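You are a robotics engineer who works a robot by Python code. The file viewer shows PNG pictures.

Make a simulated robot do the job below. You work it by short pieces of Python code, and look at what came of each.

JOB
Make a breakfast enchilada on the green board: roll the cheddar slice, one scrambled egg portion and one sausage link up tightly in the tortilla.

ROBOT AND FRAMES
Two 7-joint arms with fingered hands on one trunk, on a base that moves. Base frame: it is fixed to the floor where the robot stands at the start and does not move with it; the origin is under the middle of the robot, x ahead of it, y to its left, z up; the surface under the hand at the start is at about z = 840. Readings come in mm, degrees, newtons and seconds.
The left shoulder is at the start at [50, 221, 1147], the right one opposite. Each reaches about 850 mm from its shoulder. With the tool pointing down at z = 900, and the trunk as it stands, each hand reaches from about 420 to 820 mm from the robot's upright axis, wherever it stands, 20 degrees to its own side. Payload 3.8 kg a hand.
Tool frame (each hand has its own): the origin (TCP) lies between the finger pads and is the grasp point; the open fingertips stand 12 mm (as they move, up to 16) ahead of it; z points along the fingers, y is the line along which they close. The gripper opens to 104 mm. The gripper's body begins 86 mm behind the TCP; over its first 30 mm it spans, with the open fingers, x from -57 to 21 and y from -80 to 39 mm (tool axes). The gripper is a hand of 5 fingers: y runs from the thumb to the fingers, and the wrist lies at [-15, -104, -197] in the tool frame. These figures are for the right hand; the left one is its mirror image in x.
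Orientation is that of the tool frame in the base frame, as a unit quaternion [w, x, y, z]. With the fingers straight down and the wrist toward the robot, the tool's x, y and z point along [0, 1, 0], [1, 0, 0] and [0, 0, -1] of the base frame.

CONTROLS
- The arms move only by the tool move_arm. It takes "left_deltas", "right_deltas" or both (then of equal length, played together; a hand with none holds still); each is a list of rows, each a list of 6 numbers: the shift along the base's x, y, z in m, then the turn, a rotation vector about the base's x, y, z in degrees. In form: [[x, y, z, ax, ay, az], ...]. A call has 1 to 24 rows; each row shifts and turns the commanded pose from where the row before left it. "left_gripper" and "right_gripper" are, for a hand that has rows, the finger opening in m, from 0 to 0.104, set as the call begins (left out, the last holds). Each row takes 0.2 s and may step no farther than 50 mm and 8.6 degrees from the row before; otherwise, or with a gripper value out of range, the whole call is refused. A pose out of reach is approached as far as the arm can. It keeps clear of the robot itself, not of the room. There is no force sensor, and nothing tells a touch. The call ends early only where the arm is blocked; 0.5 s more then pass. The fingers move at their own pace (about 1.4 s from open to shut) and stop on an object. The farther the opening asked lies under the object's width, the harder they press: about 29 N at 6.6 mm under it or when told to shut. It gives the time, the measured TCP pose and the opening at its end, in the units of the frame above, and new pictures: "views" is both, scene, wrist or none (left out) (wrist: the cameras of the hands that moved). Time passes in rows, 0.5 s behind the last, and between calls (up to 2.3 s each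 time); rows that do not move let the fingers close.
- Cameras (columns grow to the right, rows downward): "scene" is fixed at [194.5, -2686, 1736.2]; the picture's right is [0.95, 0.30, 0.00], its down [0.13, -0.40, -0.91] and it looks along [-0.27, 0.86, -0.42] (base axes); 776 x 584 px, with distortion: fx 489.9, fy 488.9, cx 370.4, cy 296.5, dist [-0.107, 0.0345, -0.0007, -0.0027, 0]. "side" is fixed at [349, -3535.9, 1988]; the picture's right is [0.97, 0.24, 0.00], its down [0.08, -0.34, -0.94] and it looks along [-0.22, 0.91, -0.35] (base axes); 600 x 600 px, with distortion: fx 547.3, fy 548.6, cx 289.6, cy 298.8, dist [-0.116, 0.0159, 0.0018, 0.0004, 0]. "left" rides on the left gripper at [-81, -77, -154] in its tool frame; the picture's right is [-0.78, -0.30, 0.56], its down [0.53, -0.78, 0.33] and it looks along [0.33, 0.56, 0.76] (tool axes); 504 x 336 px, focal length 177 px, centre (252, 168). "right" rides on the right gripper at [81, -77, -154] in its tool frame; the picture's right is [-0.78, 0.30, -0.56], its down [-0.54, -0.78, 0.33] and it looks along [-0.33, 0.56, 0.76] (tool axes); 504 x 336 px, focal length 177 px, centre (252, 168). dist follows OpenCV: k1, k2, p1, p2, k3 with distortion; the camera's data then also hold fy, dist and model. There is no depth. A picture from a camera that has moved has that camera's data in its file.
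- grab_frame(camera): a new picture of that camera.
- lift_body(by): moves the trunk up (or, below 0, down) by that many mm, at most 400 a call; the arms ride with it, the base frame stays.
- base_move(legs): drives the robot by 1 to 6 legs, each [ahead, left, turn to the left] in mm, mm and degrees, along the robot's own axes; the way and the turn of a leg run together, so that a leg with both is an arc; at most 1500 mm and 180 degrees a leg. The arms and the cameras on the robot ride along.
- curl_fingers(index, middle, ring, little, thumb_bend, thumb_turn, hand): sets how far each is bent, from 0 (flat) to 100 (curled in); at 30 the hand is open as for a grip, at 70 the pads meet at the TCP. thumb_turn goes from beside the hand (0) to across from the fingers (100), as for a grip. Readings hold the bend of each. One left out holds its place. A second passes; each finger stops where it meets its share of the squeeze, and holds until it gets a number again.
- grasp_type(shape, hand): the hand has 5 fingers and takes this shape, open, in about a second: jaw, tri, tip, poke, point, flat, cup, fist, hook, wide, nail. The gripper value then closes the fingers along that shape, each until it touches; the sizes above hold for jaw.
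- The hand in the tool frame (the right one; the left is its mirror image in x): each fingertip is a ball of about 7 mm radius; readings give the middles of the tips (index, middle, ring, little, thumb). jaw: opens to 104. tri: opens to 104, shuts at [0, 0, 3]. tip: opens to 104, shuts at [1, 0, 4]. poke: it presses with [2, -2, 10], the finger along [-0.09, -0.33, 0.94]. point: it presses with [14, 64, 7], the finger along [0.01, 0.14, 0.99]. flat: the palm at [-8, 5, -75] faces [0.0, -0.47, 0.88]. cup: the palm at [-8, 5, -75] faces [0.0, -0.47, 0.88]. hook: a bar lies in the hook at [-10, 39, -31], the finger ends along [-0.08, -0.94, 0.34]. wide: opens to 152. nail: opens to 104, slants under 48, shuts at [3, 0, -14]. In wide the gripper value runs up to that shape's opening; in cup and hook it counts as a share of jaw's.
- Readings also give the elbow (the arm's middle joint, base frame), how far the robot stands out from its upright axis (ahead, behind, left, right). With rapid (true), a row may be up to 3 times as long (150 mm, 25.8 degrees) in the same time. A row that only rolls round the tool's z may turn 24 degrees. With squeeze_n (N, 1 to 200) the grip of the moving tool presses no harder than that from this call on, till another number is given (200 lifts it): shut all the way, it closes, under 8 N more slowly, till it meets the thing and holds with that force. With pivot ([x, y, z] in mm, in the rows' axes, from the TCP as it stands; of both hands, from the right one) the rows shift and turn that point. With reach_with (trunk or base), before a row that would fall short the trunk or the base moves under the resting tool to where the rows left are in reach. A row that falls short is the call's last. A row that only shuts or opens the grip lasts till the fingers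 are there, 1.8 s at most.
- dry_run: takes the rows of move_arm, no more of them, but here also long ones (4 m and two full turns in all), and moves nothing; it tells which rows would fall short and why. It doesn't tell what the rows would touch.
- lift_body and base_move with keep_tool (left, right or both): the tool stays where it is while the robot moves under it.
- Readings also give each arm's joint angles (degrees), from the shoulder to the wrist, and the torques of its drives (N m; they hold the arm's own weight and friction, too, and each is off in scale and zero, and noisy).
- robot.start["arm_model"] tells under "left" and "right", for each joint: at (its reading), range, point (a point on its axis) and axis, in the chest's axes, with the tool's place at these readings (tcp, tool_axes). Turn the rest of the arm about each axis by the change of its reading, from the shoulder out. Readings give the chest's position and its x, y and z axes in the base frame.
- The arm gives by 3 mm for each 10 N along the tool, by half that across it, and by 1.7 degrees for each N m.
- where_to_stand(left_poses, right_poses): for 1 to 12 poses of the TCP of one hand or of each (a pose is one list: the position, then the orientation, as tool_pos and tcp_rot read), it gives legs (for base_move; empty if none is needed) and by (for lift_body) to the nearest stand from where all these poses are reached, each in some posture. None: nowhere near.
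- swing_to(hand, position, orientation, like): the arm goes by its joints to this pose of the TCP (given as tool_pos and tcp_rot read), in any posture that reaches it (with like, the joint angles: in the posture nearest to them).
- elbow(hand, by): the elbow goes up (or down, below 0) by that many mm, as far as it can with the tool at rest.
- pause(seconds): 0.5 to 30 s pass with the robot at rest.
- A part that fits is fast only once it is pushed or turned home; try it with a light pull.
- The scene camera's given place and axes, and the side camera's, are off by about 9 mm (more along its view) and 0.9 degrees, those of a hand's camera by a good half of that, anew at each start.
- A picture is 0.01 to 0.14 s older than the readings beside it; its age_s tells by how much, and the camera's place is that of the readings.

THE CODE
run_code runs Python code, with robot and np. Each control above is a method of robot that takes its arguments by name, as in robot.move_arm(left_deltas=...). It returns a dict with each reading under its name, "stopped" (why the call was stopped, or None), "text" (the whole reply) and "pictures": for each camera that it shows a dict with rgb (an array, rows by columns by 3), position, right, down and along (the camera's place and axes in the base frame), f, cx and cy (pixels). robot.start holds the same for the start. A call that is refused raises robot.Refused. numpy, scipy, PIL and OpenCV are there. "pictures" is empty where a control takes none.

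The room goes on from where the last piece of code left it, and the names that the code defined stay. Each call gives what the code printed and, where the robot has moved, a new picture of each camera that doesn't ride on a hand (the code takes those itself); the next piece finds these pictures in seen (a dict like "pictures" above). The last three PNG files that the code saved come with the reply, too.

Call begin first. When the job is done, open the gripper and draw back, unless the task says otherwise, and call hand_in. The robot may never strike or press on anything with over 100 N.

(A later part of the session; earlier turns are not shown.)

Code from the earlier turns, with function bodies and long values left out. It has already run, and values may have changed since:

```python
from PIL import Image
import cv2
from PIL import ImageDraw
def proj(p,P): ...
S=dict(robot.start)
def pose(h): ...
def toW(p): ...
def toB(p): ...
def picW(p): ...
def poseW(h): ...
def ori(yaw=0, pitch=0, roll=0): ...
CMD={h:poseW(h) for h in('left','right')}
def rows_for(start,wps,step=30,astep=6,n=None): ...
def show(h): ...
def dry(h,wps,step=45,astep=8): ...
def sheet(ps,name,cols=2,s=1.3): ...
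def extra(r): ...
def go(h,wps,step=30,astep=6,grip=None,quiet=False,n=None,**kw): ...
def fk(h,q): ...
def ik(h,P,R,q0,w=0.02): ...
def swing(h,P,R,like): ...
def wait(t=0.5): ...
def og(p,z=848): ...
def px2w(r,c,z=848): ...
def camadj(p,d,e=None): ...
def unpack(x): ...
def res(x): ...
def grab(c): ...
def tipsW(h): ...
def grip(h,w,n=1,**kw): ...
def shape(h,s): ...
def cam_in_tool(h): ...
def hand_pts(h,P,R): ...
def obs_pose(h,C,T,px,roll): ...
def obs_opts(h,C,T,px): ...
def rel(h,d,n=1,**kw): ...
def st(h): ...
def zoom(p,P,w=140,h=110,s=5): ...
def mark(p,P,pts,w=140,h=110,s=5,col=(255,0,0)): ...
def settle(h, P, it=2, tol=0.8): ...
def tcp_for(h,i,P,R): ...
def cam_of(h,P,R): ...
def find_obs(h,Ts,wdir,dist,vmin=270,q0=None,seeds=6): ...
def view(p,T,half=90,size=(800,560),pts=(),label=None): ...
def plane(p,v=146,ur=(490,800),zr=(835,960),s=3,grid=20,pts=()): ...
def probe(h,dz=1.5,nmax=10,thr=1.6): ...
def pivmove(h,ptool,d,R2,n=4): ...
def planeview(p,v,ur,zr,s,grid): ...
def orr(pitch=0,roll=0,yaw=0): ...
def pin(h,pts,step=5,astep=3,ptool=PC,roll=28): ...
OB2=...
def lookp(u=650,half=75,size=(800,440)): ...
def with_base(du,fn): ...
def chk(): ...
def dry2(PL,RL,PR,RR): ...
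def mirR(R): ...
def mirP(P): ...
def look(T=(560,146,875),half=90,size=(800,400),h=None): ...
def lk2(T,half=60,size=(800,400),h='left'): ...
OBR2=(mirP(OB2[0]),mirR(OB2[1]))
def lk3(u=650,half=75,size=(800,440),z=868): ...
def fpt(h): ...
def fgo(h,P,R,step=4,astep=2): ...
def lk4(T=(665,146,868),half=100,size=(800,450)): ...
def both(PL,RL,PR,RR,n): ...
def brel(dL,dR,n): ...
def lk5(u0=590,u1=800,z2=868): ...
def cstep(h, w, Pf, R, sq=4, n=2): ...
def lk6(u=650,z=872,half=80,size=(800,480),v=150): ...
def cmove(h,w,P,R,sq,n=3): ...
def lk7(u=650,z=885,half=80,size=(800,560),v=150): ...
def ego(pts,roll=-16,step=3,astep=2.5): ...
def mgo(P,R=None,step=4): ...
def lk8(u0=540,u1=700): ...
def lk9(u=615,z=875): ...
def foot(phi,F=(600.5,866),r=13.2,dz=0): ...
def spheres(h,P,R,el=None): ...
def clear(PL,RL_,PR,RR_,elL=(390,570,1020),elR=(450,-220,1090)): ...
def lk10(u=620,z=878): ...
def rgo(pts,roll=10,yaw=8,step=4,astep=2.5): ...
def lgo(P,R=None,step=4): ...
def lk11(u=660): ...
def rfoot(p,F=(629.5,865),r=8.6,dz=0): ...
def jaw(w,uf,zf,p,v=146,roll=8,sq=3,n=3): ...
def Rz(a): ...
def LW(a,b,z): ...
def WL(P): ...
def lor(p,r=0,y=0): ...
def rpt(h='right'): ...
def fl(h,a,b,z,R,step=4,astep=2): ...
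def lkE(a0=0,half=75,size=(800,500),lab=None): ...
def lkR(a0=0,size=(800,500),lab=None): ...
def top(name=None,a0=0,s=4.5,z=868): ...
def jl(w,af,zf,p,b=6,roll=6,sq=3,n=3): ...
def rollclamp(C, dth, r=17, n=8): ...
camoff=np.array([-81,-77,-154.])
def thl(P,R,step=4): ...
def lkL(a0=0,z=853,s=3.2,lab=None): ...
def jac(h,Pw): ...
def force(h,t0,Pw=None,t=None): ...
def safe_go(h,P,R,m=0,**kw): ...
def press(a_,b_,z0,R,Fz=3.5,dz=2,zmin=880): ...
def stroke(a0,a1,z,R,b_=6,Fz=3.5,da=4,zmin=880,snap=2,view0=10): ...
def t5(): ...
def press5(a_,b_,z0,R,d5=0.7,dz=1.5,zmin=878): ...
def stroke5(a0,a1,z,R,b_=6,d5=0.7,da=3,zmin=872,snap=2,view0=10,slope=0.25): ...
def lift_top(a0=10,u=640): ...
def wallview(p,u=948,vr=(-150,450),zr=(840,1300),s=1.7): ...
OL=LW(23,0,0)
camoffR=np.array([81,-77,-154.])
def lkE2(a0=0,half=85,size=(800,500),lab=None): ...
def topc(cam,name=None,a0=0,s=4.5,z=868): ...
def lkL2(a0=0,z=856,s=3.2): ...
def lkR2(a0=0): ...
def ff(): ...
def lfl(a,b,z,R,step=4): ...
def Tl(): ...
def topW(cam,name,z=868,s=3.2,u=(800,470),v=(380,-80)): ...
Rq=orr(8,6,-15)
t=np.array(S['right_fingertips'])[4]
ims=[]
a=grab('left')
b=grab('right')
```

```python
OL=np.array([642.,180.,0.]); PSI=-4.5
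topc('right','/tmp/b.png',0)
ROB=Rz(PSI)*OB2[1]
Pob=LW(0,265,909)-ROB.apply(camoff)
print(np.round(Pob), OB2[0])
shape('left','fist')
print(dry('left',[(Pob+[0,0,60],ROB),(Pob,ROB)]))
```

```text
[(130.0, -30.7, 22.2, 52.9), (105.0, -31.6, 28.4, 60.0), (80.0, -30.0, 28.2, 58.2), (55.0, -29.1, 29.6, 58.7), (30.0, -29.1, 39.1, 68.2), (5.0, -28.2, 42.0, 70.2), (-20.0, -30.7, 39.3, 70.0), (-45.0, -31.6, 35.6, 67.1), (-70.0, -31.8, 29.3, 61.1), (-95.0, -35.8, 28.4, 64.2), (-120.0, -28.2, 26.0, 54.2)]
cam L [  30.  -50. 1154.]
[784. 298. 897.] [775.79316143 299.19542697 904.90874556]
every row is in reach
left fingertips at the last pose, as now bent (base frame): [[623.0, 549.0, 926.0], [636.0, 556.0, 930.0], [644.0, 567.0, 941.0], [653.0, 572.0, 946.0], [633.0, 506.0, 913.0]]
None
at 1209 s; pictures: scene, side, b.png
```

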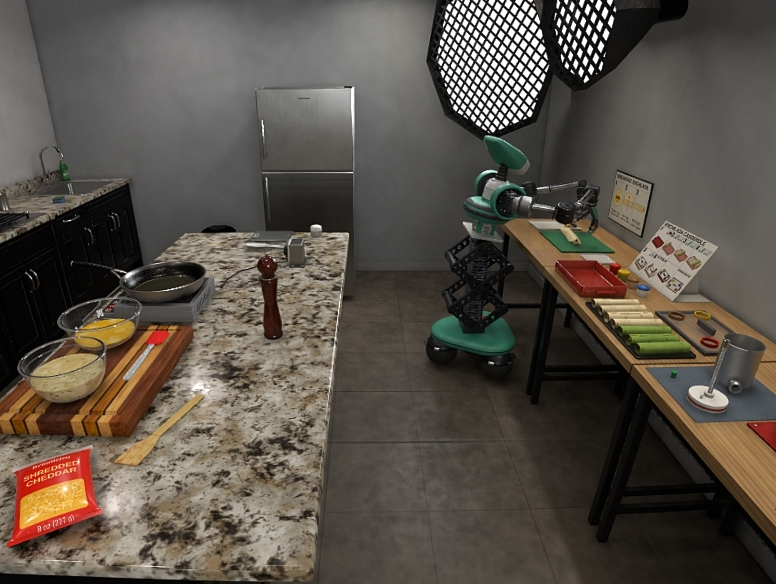

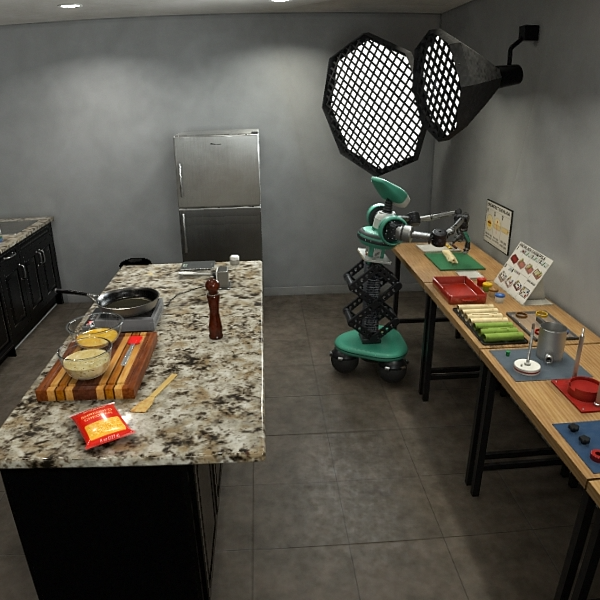

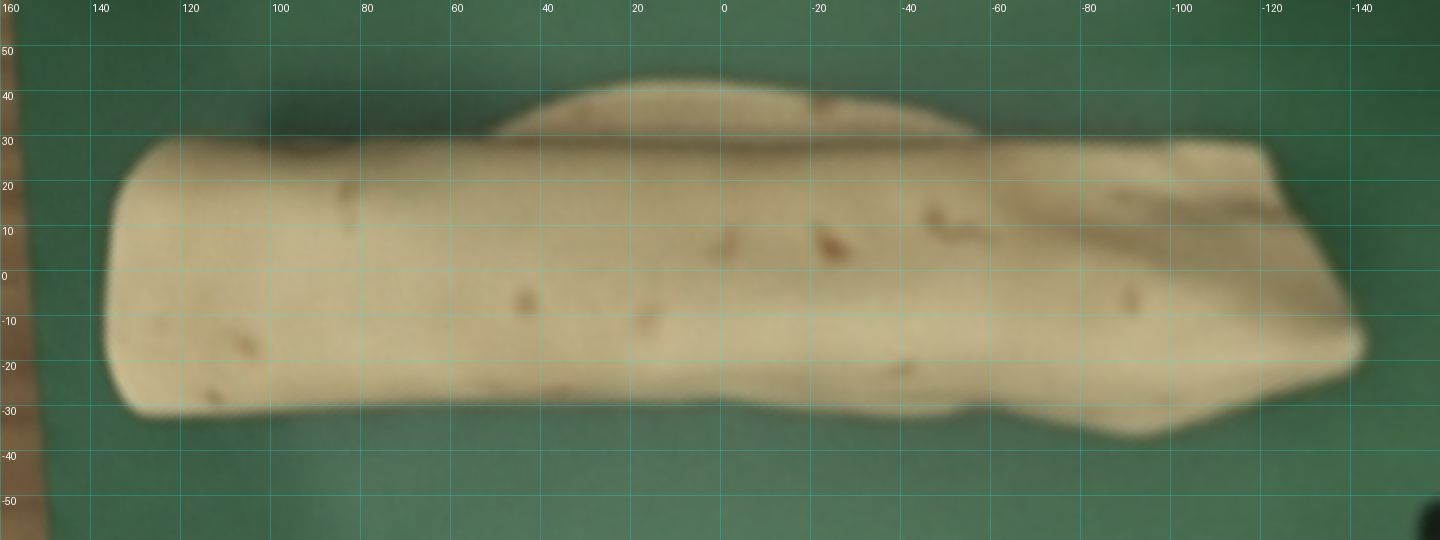

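```python
safe_go('left',Pob+[0,0,60],ROB,step=25)
safe_go('left',Pob,ROB,step=15)
I=lkE(0,half=75,size=(1200,750)); I.save('/tmp/a.png')
show('left')
```

```text
left pos [784.5 299.  896.9] err [0.7 1.2 0. ] rot err [-0.  -0.1  0. ] grip 0.0 q [69.9, 17.7, -20.1, 25.6, 109.0, -84.6, -122.4] elb [ 413.  450. 1021.]
at 1216 s; pictures: scene, side, a.png
```

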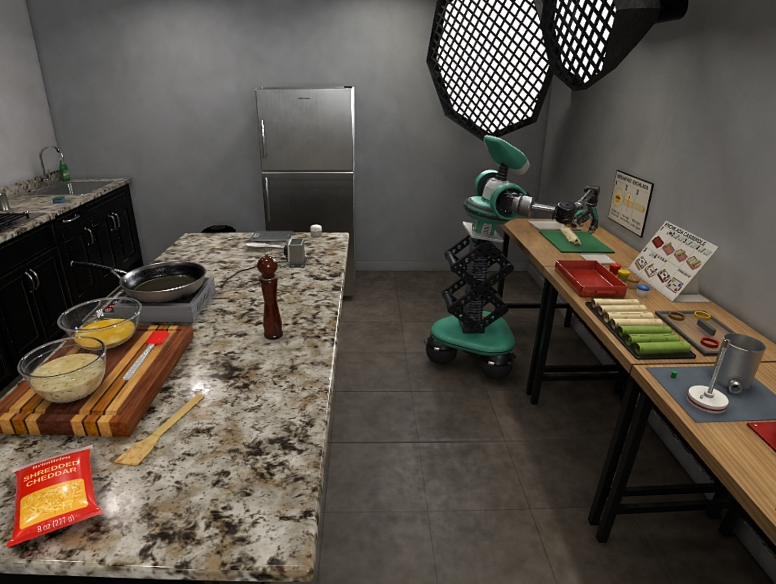

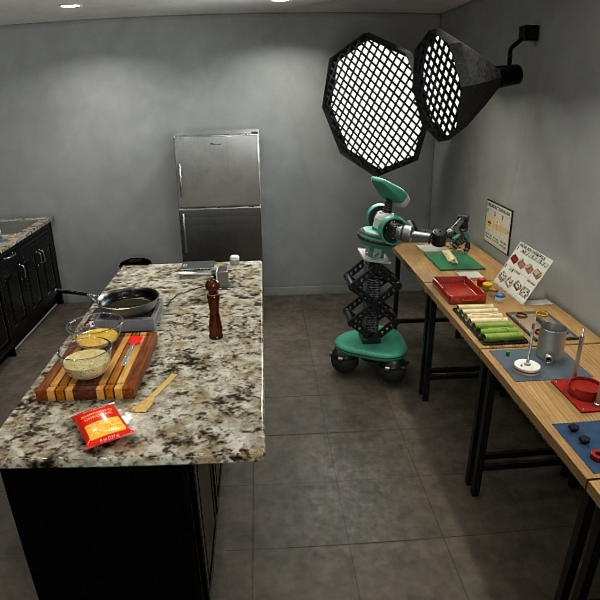

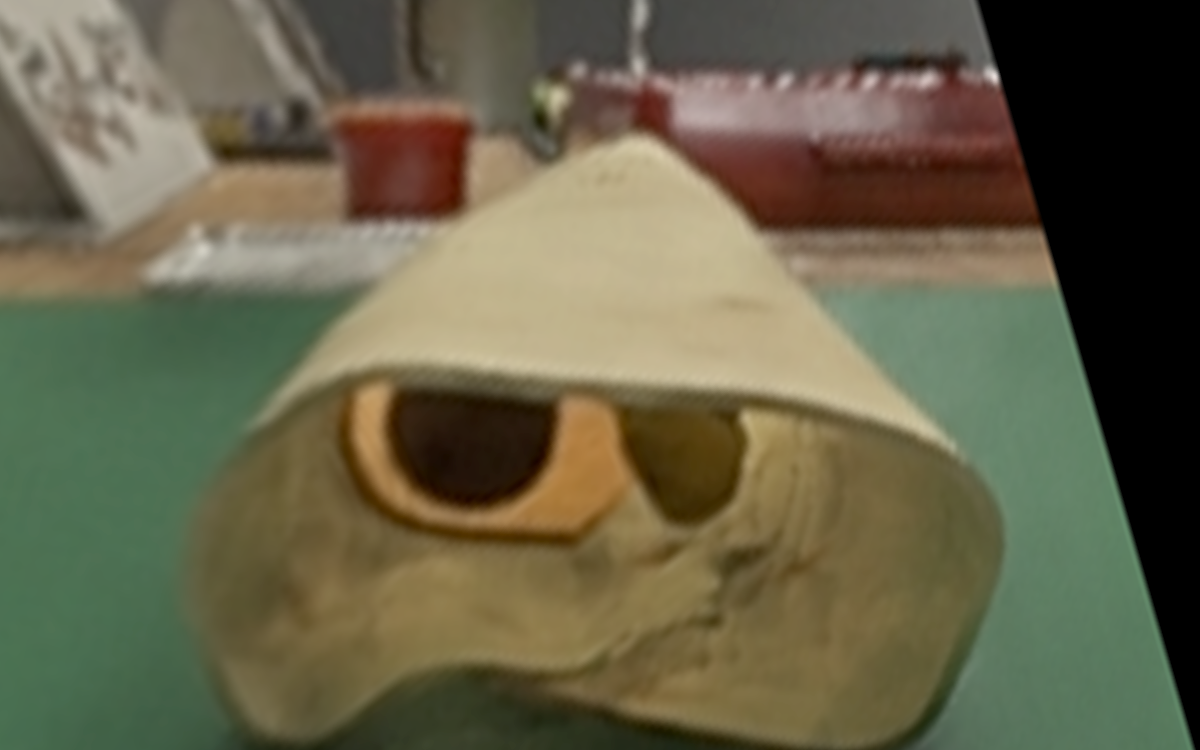

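```python
def lkE(a0=0,half=75,size=(800,500),lab=None,z=858):
    a=grab('left'); return view(a,LW(a0,15,z),half,size,pts=tipsW('right')[[0,4]],label=lab)
grip('right',60,n=3)
Rt=lor(-5,4)
safe_go('right',LW(13,6,935)-Rt.apply(fpt('right')),Rt,step=20)
safe_go('right',LW(13,6,905)-Rt.apply(fpt('right')),Rt,step=6)
rpt()
b5=t5(); print(b5)
lkE(0,half=95,size=(1200,750)).save('/tmp/a.png')
```

```text
right tips L [[14.5, 13.3, 907.5], [14.7, -3.6, 905.7], [16.0, -21.0, 908.8], [-60.2, 6.9, 914.3]] w 59.8 tq [15.07, -0.68, 9.06, -0.39, -0.76, -0.02, -0.2]
-0.76
at 1221 s; pictures: scene, side, a.png
```

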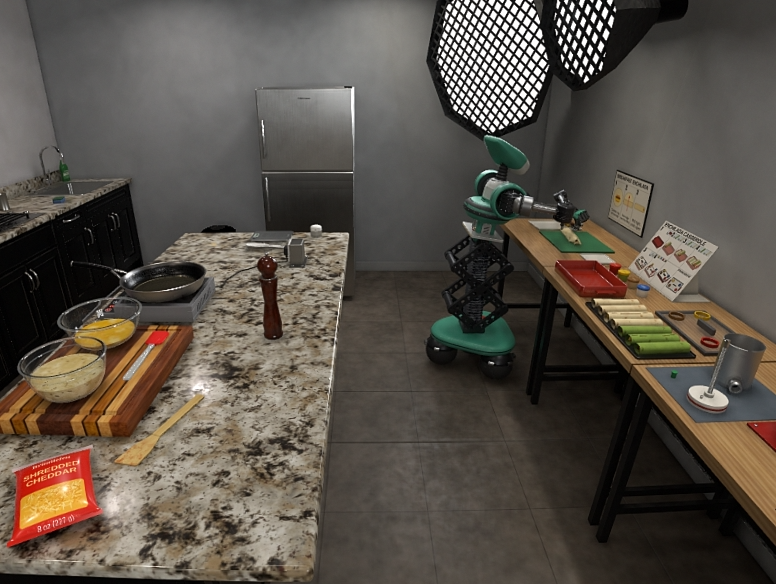

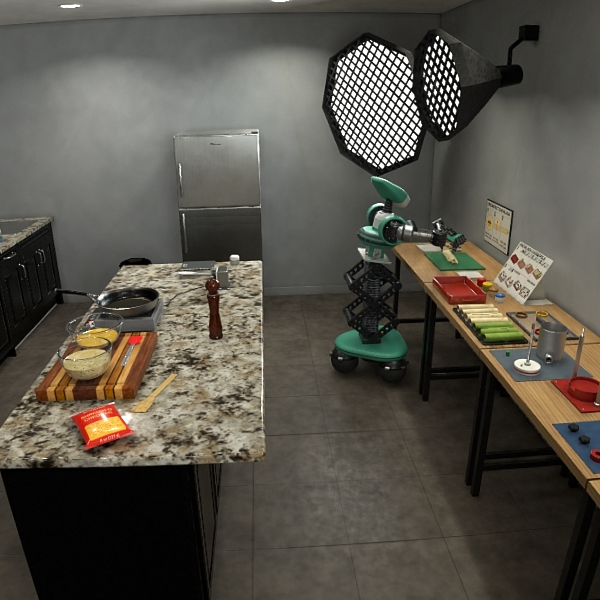

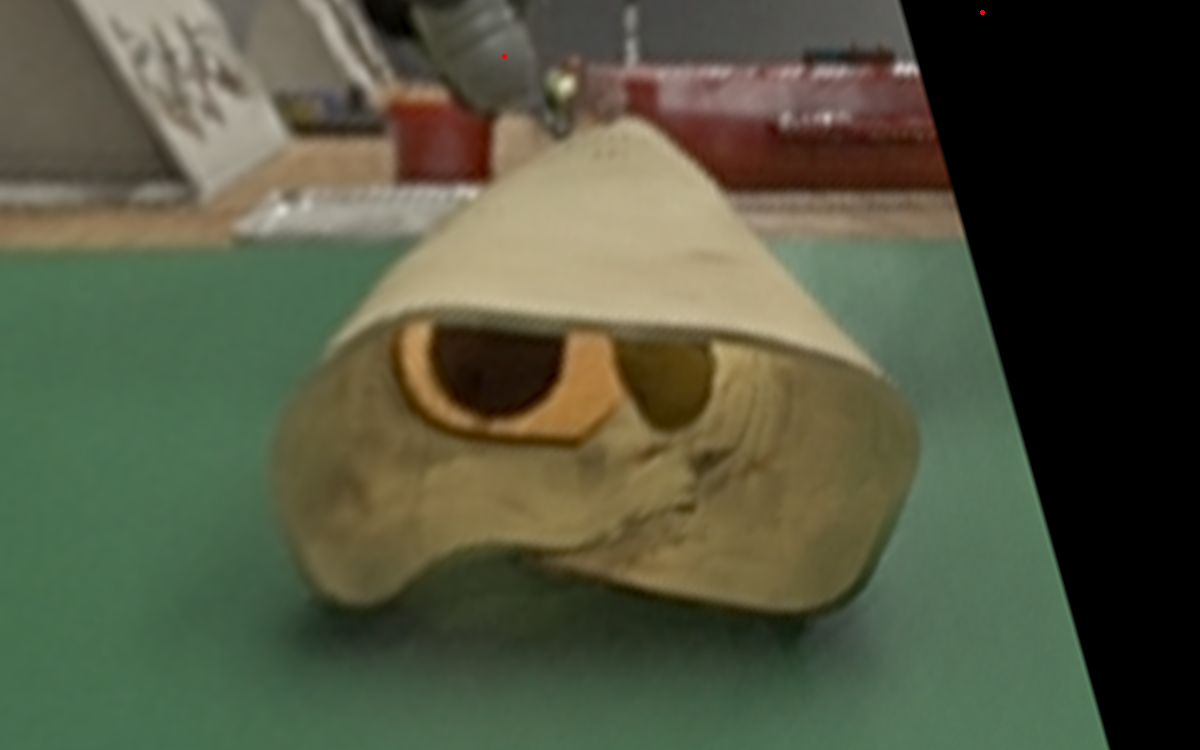

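```python
zc=press5(12,6,895,Rt,d5=0.8)
im0=lkE(5,half=95,lab='press')
z,ims=stroke5(12,39,zc,Rt,d5=0.9,slope=0.15,snap=3,view0=10)
sheet([im0]+ims,'/tmp/a.png',cols=2,s=1)
topc('right','/tmp/b.png',10)
```

```text
z 883.0 d5 0.95
right tips L [[12.8, 15.5, 892.5], [12.5, -1.4, 890.0], [15.1, -18.6, 891.9], [-61.1, 9.7, 896.7]] w 58.7 tq [10.7, -0.72, 5.64, -0.46, 0.19, 0.0, -0.15]
15.0 882.5 tip [ 19.9 889.1] d5 1.44
18.0 884.3 tip [ 19.9 889. ] d5 0.98
21.0 884.1 tip [ 23.6 888.9] d5 0.82
24.0 883.4 tip [ 27.3 888. ] d5 0.61
27.0 881.7 tip [ 30.1 885.8] d5 0.86
30.0 881.1 tip [ 31.2 886.2] d5 0.64
33.0 879.6 tip [ 34.9 882.5] d5 0.63
36.0 878.1 tip [ 38.9 881.2] d5 0.04
lost contact
[(130.0, 7.3, 15.8, 8.4), (105.0, -22.7, 44.4, 67.1), (80.0, -22.0, 44.0, 66.0), (55.0, -21.6, 42.2, 63.8), (30.0, -22.2, 41.1, 63.3), (5.0, -28.2, 70.0, 98.2), (-20.0, -13.6, 34.7, 48.2), (-70.0, -26.2, -16.7, 9.6), (-95.0, -22.9, 5.8, 28.7), (-120.0, -11.1, 2.9, 14.0)]
cam L [ -63.   83. 1061.]
at 1235 s; pictures: scene, side, a.png, b.png
```

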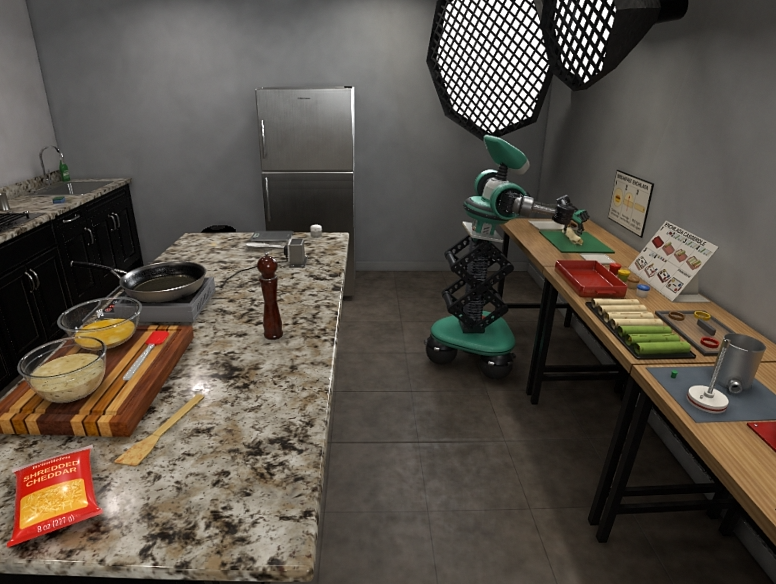

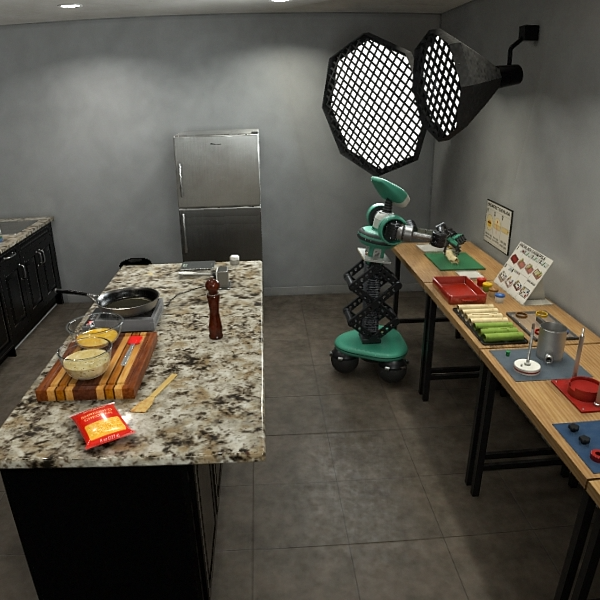

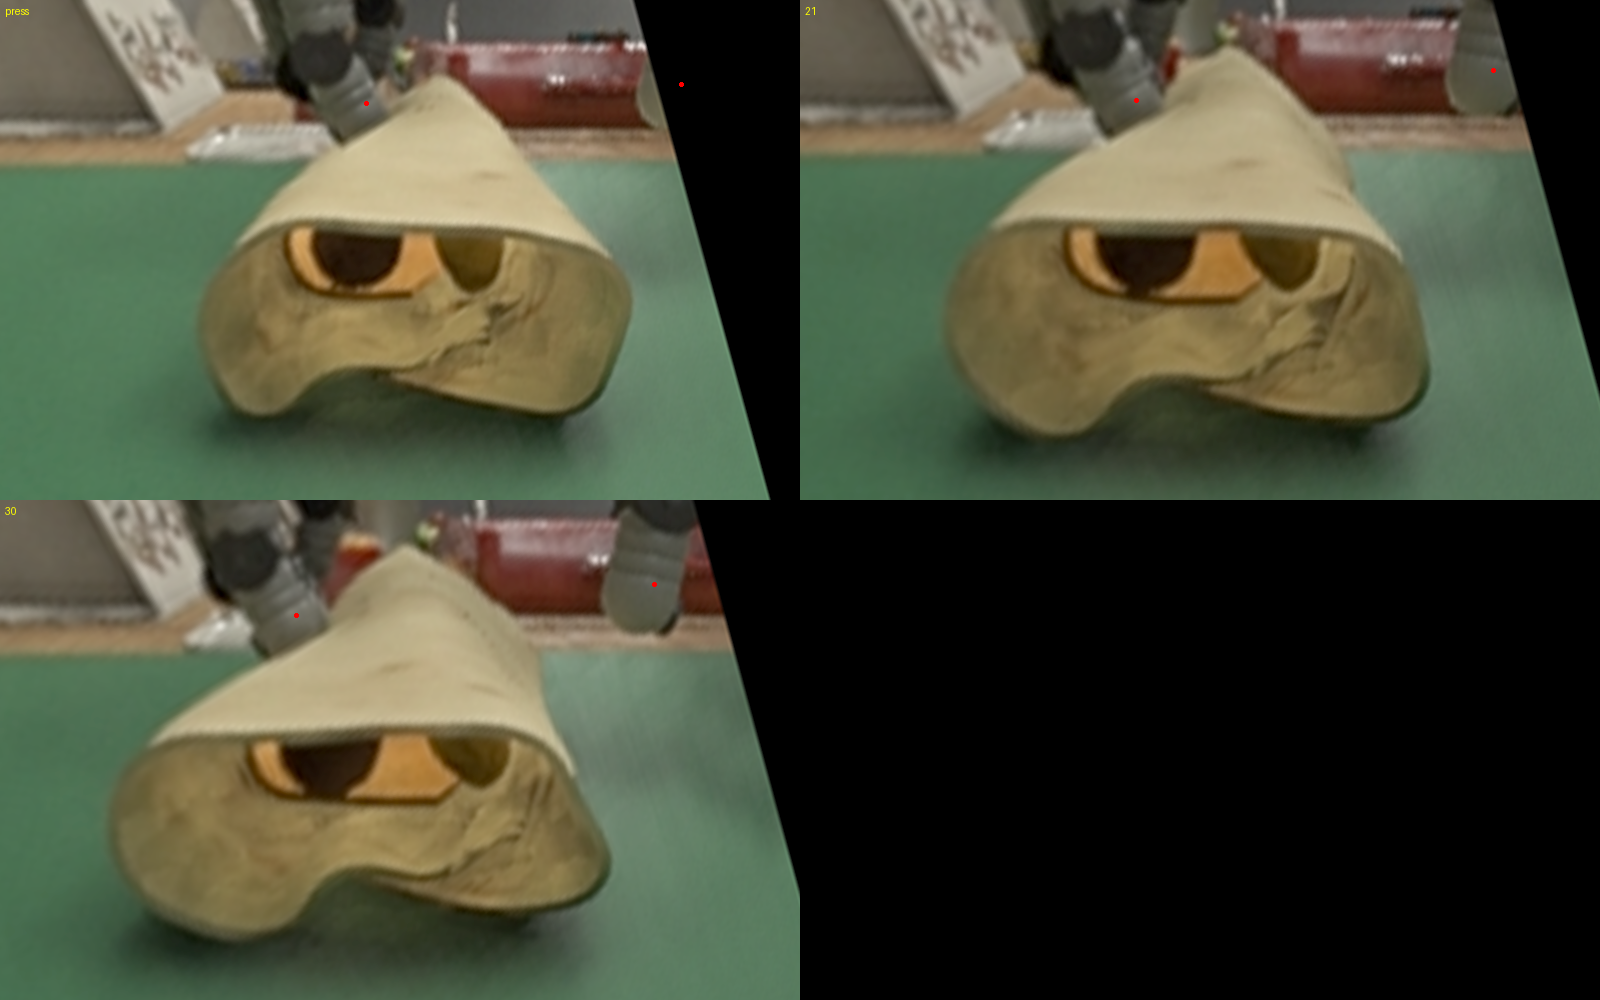

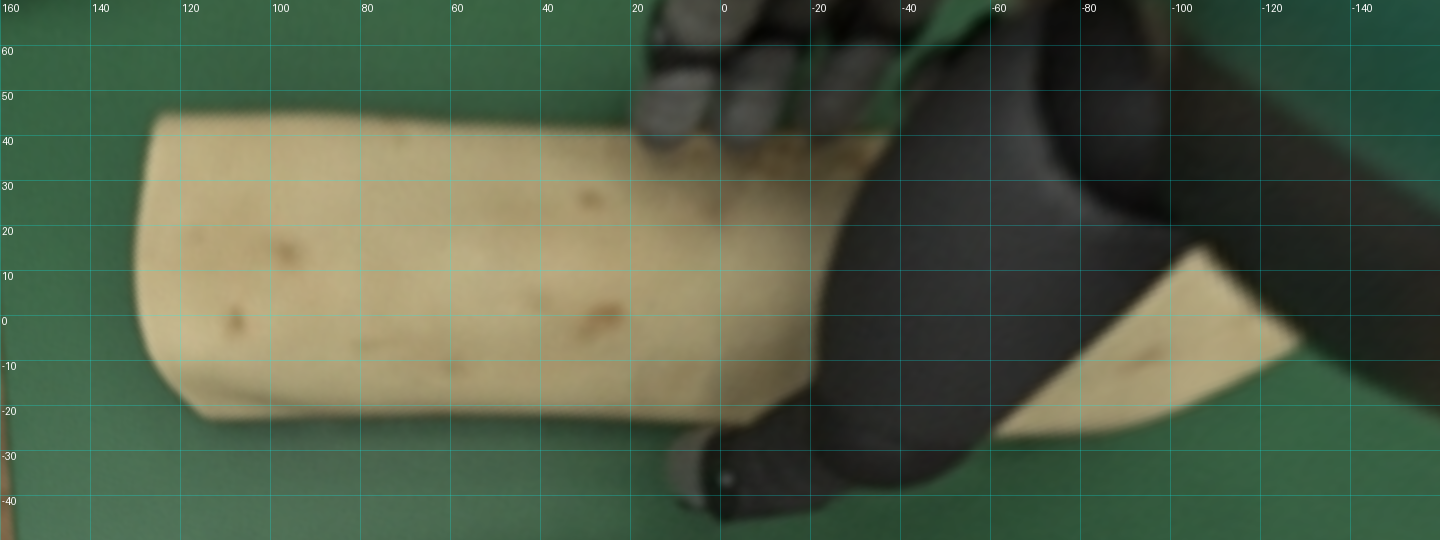

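```python
im1=lkE(5,half=95,lab='lost')
fl('right',42,6,885,Rt)
fl('right',40,6,930,Rt,step=10)
safe_go('right',(648,75,965),orr(-30,8),step=25)
topc('right','/tmp/b.png',5)
sheet([im1,lkE(5,half=95)],'/tmp/a.png',cols=2,s=1)
```

```text
right tips L [[43.6, 15.2, 886.4], [43.5, -0.1, 885.1], [45.0, -19.0, 887.4], [-31.0, 9.7, 892.8]] w 59.9 tq [15.74, -0.73, 9.05, -0.18, -0.84, -0.01, -0.13]
right tips L [[42.1, 15.4, 931.8], [42.0, 0.2, 930.5], [43.5, -18.8, 932.8], [-32.4, 9.9, 938.2]] w 59.9 tq [15.13, 0.15, 9.1, -0.46, -0.83, 0.09, -0.16]
[(130.0, -19.0, 30.6, 49.6), (105.0, -22.3, 37.2, 59.6), (80.0, -23.2, 36.8, 60.0), (55.0, -23.2, 36.8, 60.0), (30.0, -23.4, 39.0, 62.4), (5.0, -24.3, 41.4, 65.8), (-20.0, -27.4, 38.8, 66.2), (-45.0, -29.0, 35.9, 64.9), (-70.0, -29.0, 34.6, 63.6), (-95.0, -28.8, 31.0, 59.8), (-120.0, -15.4, 52.1, 67.6)]
cam L [  29.  -42. 1155.]
at 1239 s; pictures: scene, side, b.png, a.png
```

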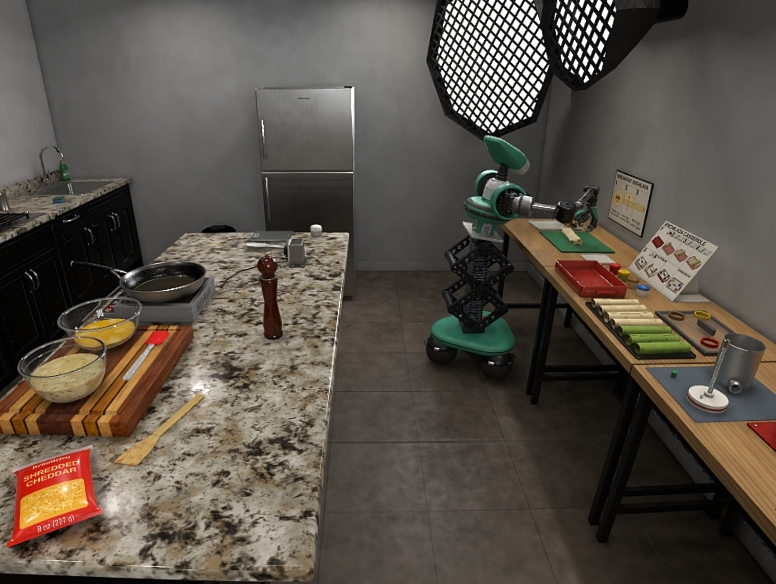

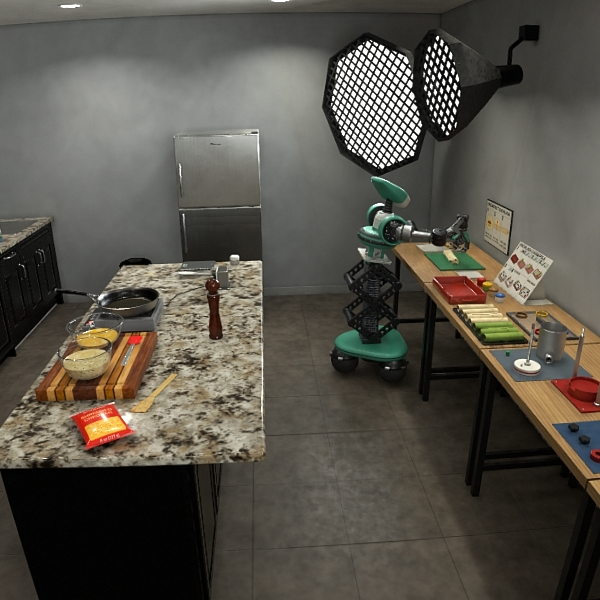

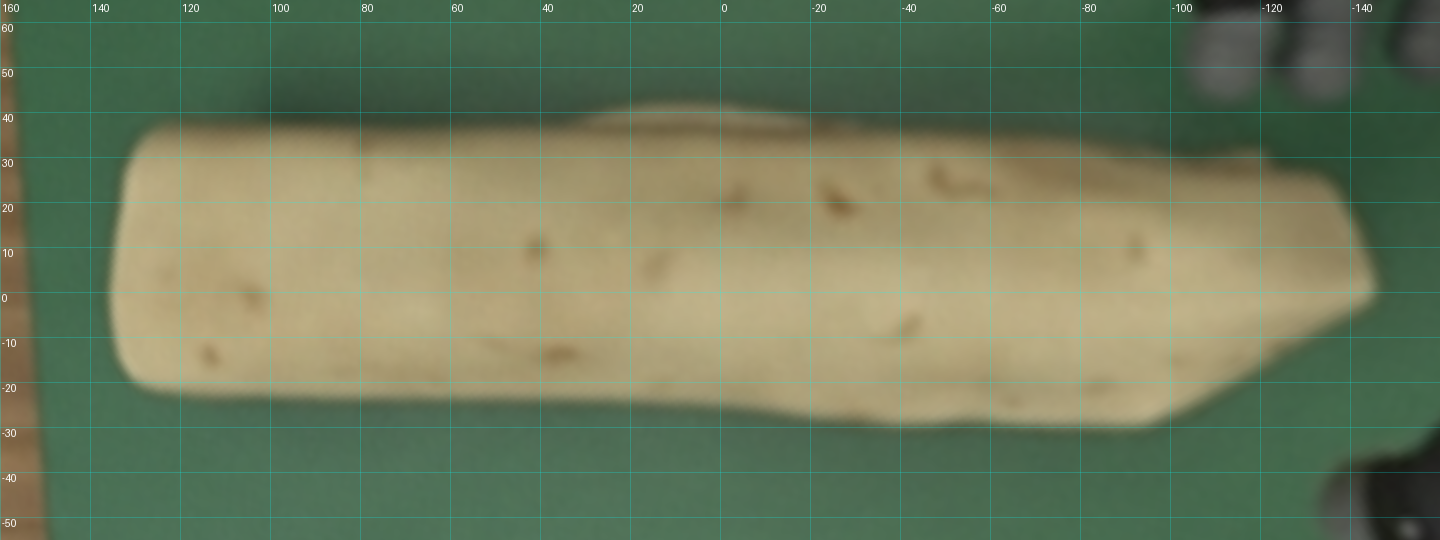

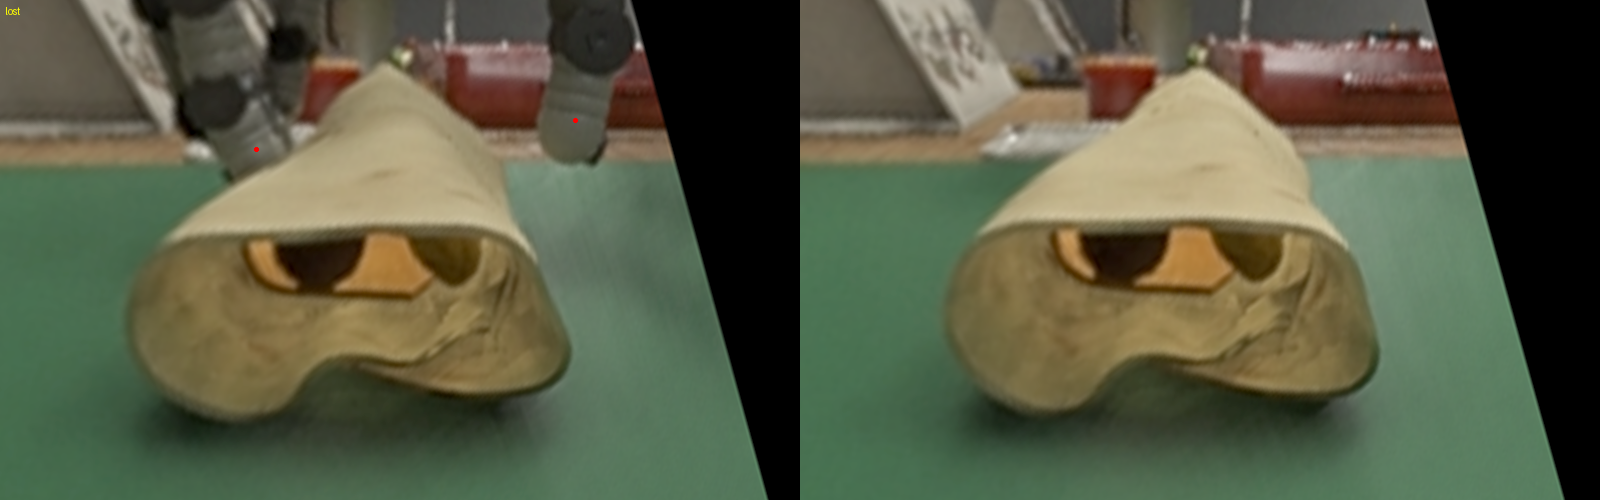

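```python
ROR=Rz(PSI)*OBR2[1]
Por=LW(5,-285,908)-ROR.apply(camoffR)
print(np.round(Por),OBR2[0])
shape('right','fist')
dry('right',[(Por+[0,0,60],ROR),(Por,ROR)])
safe_go('right',Por+[0,0,60],ROR,step=25)
safe_go('right',Por,ROR,step=15)
b=grab('right'); view(b,LW(5,-15,858),95,(1200,750)).save('/tmp/a.png')
```

```text
[767.  21. 896.] [775.79316143  -5.19542697 904.90874556]
every row is in reach
right fingertips at the last pose, as now bent (base frame): [[707.0, 208.0, 926.0], [721.0, 207.0, 930.0], [734.0, 201.0, 939.0], [743.0, 200.0, 945.0], [695.0, 251.0, 913.0]]
at 1246 s; pictures: scene, side, a.png
```

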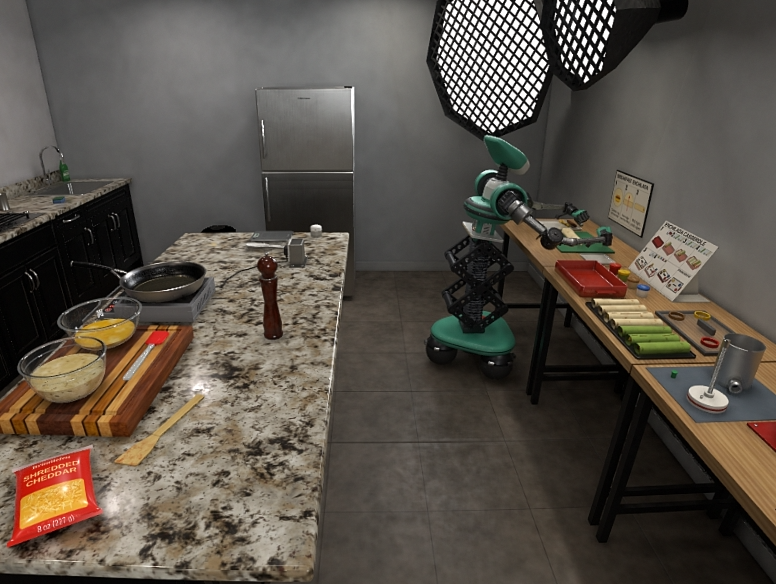

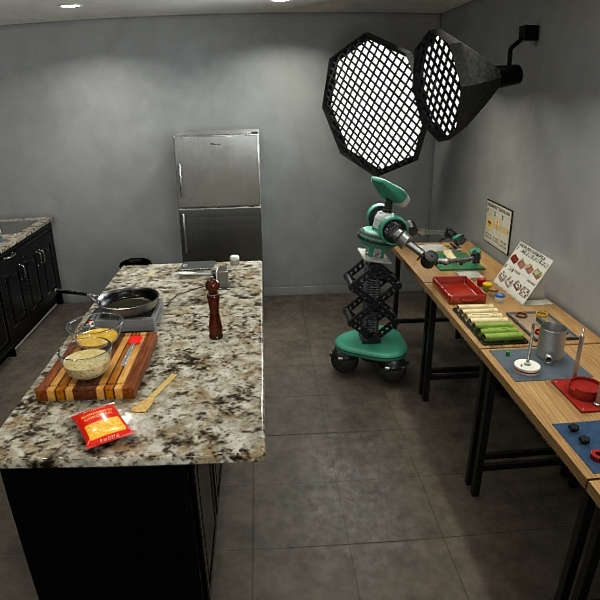

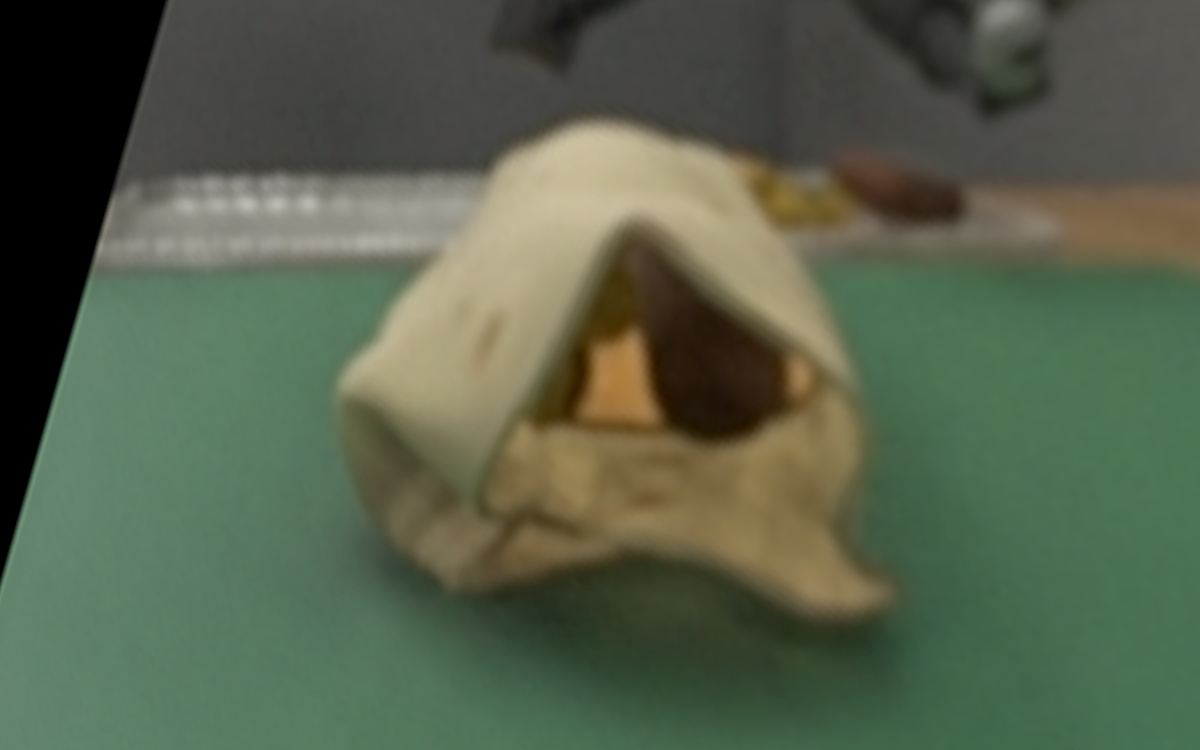

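```python
P,R=CMD['left']
safe_go('left',P+[0,0,70],R,step=20)
Rl=lor(-12,-4,-10)
safe_go('left',(660,260,985),orr(-20,-15),step=25)
shape('left','tri'); grip('left',68,n=3)
Pl=LW(4,-120,935)-Rl.apply(fpt('left'))
print(np.round(Pl), clear(Pl,Rl,*CMD['right']), clear(Pl-[0,0,55],Rl,*CMD['right']))
dry('left',[(Pl+[0,60,30],Rl),(Pl,Rl),(Pl-[0,0,55],Rl)])
show('right')
```

```text
[599.  70. 948.] (np.float64(93.9), 'body', 'body') (np.float64(81.0), 'body', 'body')
every row is in reach
left fingertips at the last pose, as now bent (base frame): [[592.0, 242.0, 882.0], [592.0, 259.0, 880.0], [554.0, 279.0, 946.0], [554.0, 291.0, 952.0], [511.0, 247.0, 899.0]]
right pos [768.2  22.5 897.2] err [1.2 1.4 1.3] rot err [0.2 0.2 0.2] grip 0.0 q [56.5, 32.4, -37.6, 60.0, 127.7, -58.8, -111.2] elb [ 361. -213.  974.]
at 1254 s; pictures: scene, side
```

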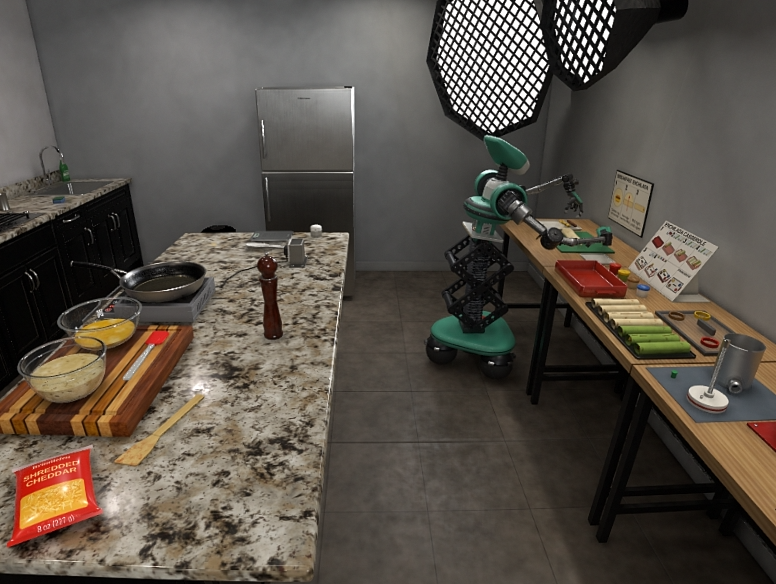

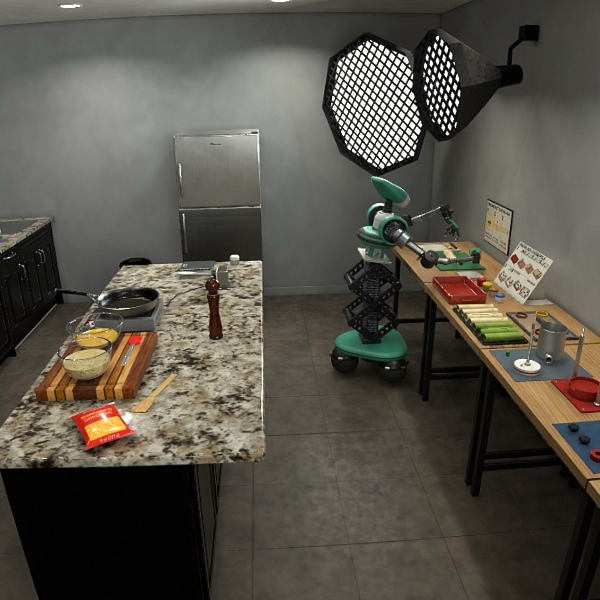

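```python
safe_go('left',Pl+[0,60,30],Rl,step=25)
safe_go('left',Pl,Rl,step=15)
print(lfl(3,-124,912,Rl,step=6))
def lkP(lab=None):
    b=grab('right'); return view(b,LW(5,-120,876),55,(800,600),pts=tipsW('left')[[0]],label=lab)
a=grab('left')
sheet([lkP(),view(a,LW(0,-110,876),70,(800,600),pts=tipsW('left')[[0,1]])],'/tmp/a.png',cols=2,s=1)
rpt('left')
```

```text
[   5.69992991 -120.79103443  913.33769932]
left tips L [[4.2, -129.3, 914.0], [7.2, -112.3, 912.6], [-23.2, -83.9, 977.5], [-73.1, -106.8, 930.9]] w 67.1 tq [13.62, -1.75, 6.23, 2.2, -0.31, 0.47, 0.13]
at 1258 s; pictures: scene, side, a.png
```

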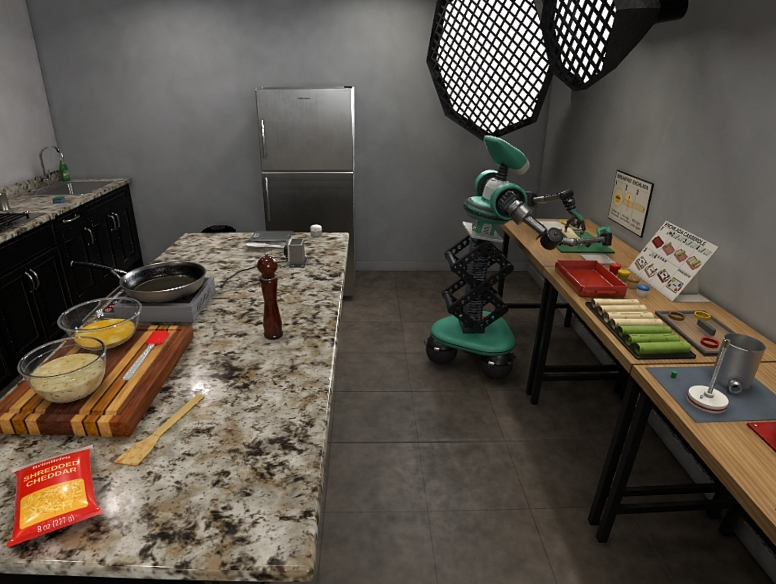

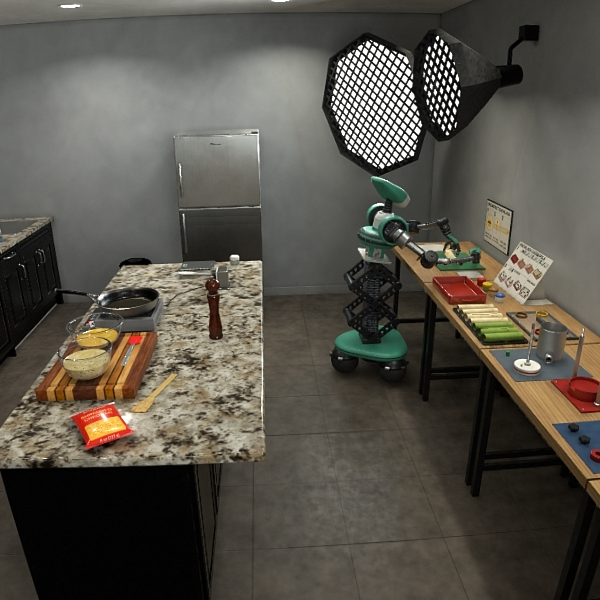

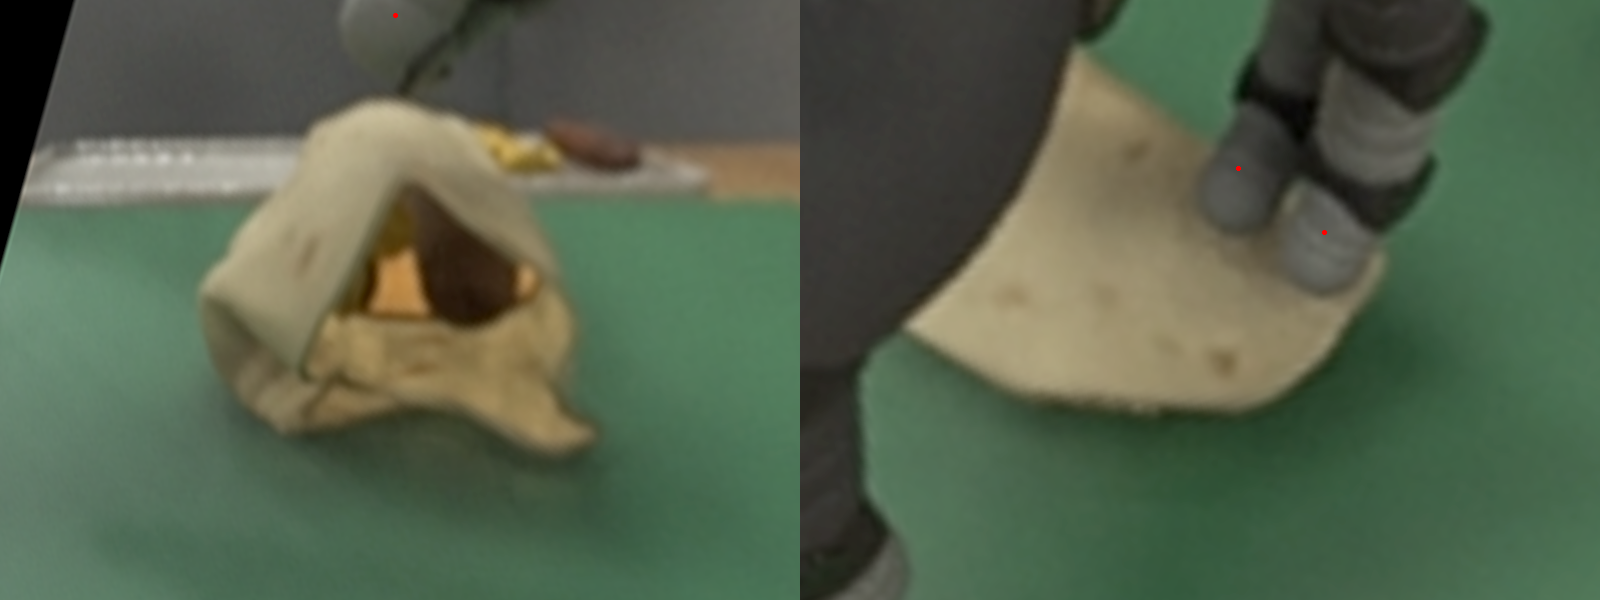

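```python
ims=[]
for z in (900,894,888,883):
    print(np.round(lfl(3,-124,z,Rl,step=3),1), S['left_joint torques'])
    ims.append(lkP(z))
sheet(ims,'/tmp/a.png',cols=2,s=1)
```

```text
[   4.9 -122.3  900.9] [13.51, -0.98, 6.42, 1.72, -0.3, 0.41, 0.1]
[   6.  -122.   895.6] [13.74, -1.92, 6.15, 2.09, -0.25, 0.43, 0.09]
[   4.8 -122.4  890.4] [14.24, -1.83, 6.73, 1.76, -0.15, 0.37, 0.03]
[   4.9 -121.4  885.7] [13.24, -1.24, 6.34, 2.5, -0.33, 0.44, 0.11]
at 1262 s; pictures: scene, side, a.png
```

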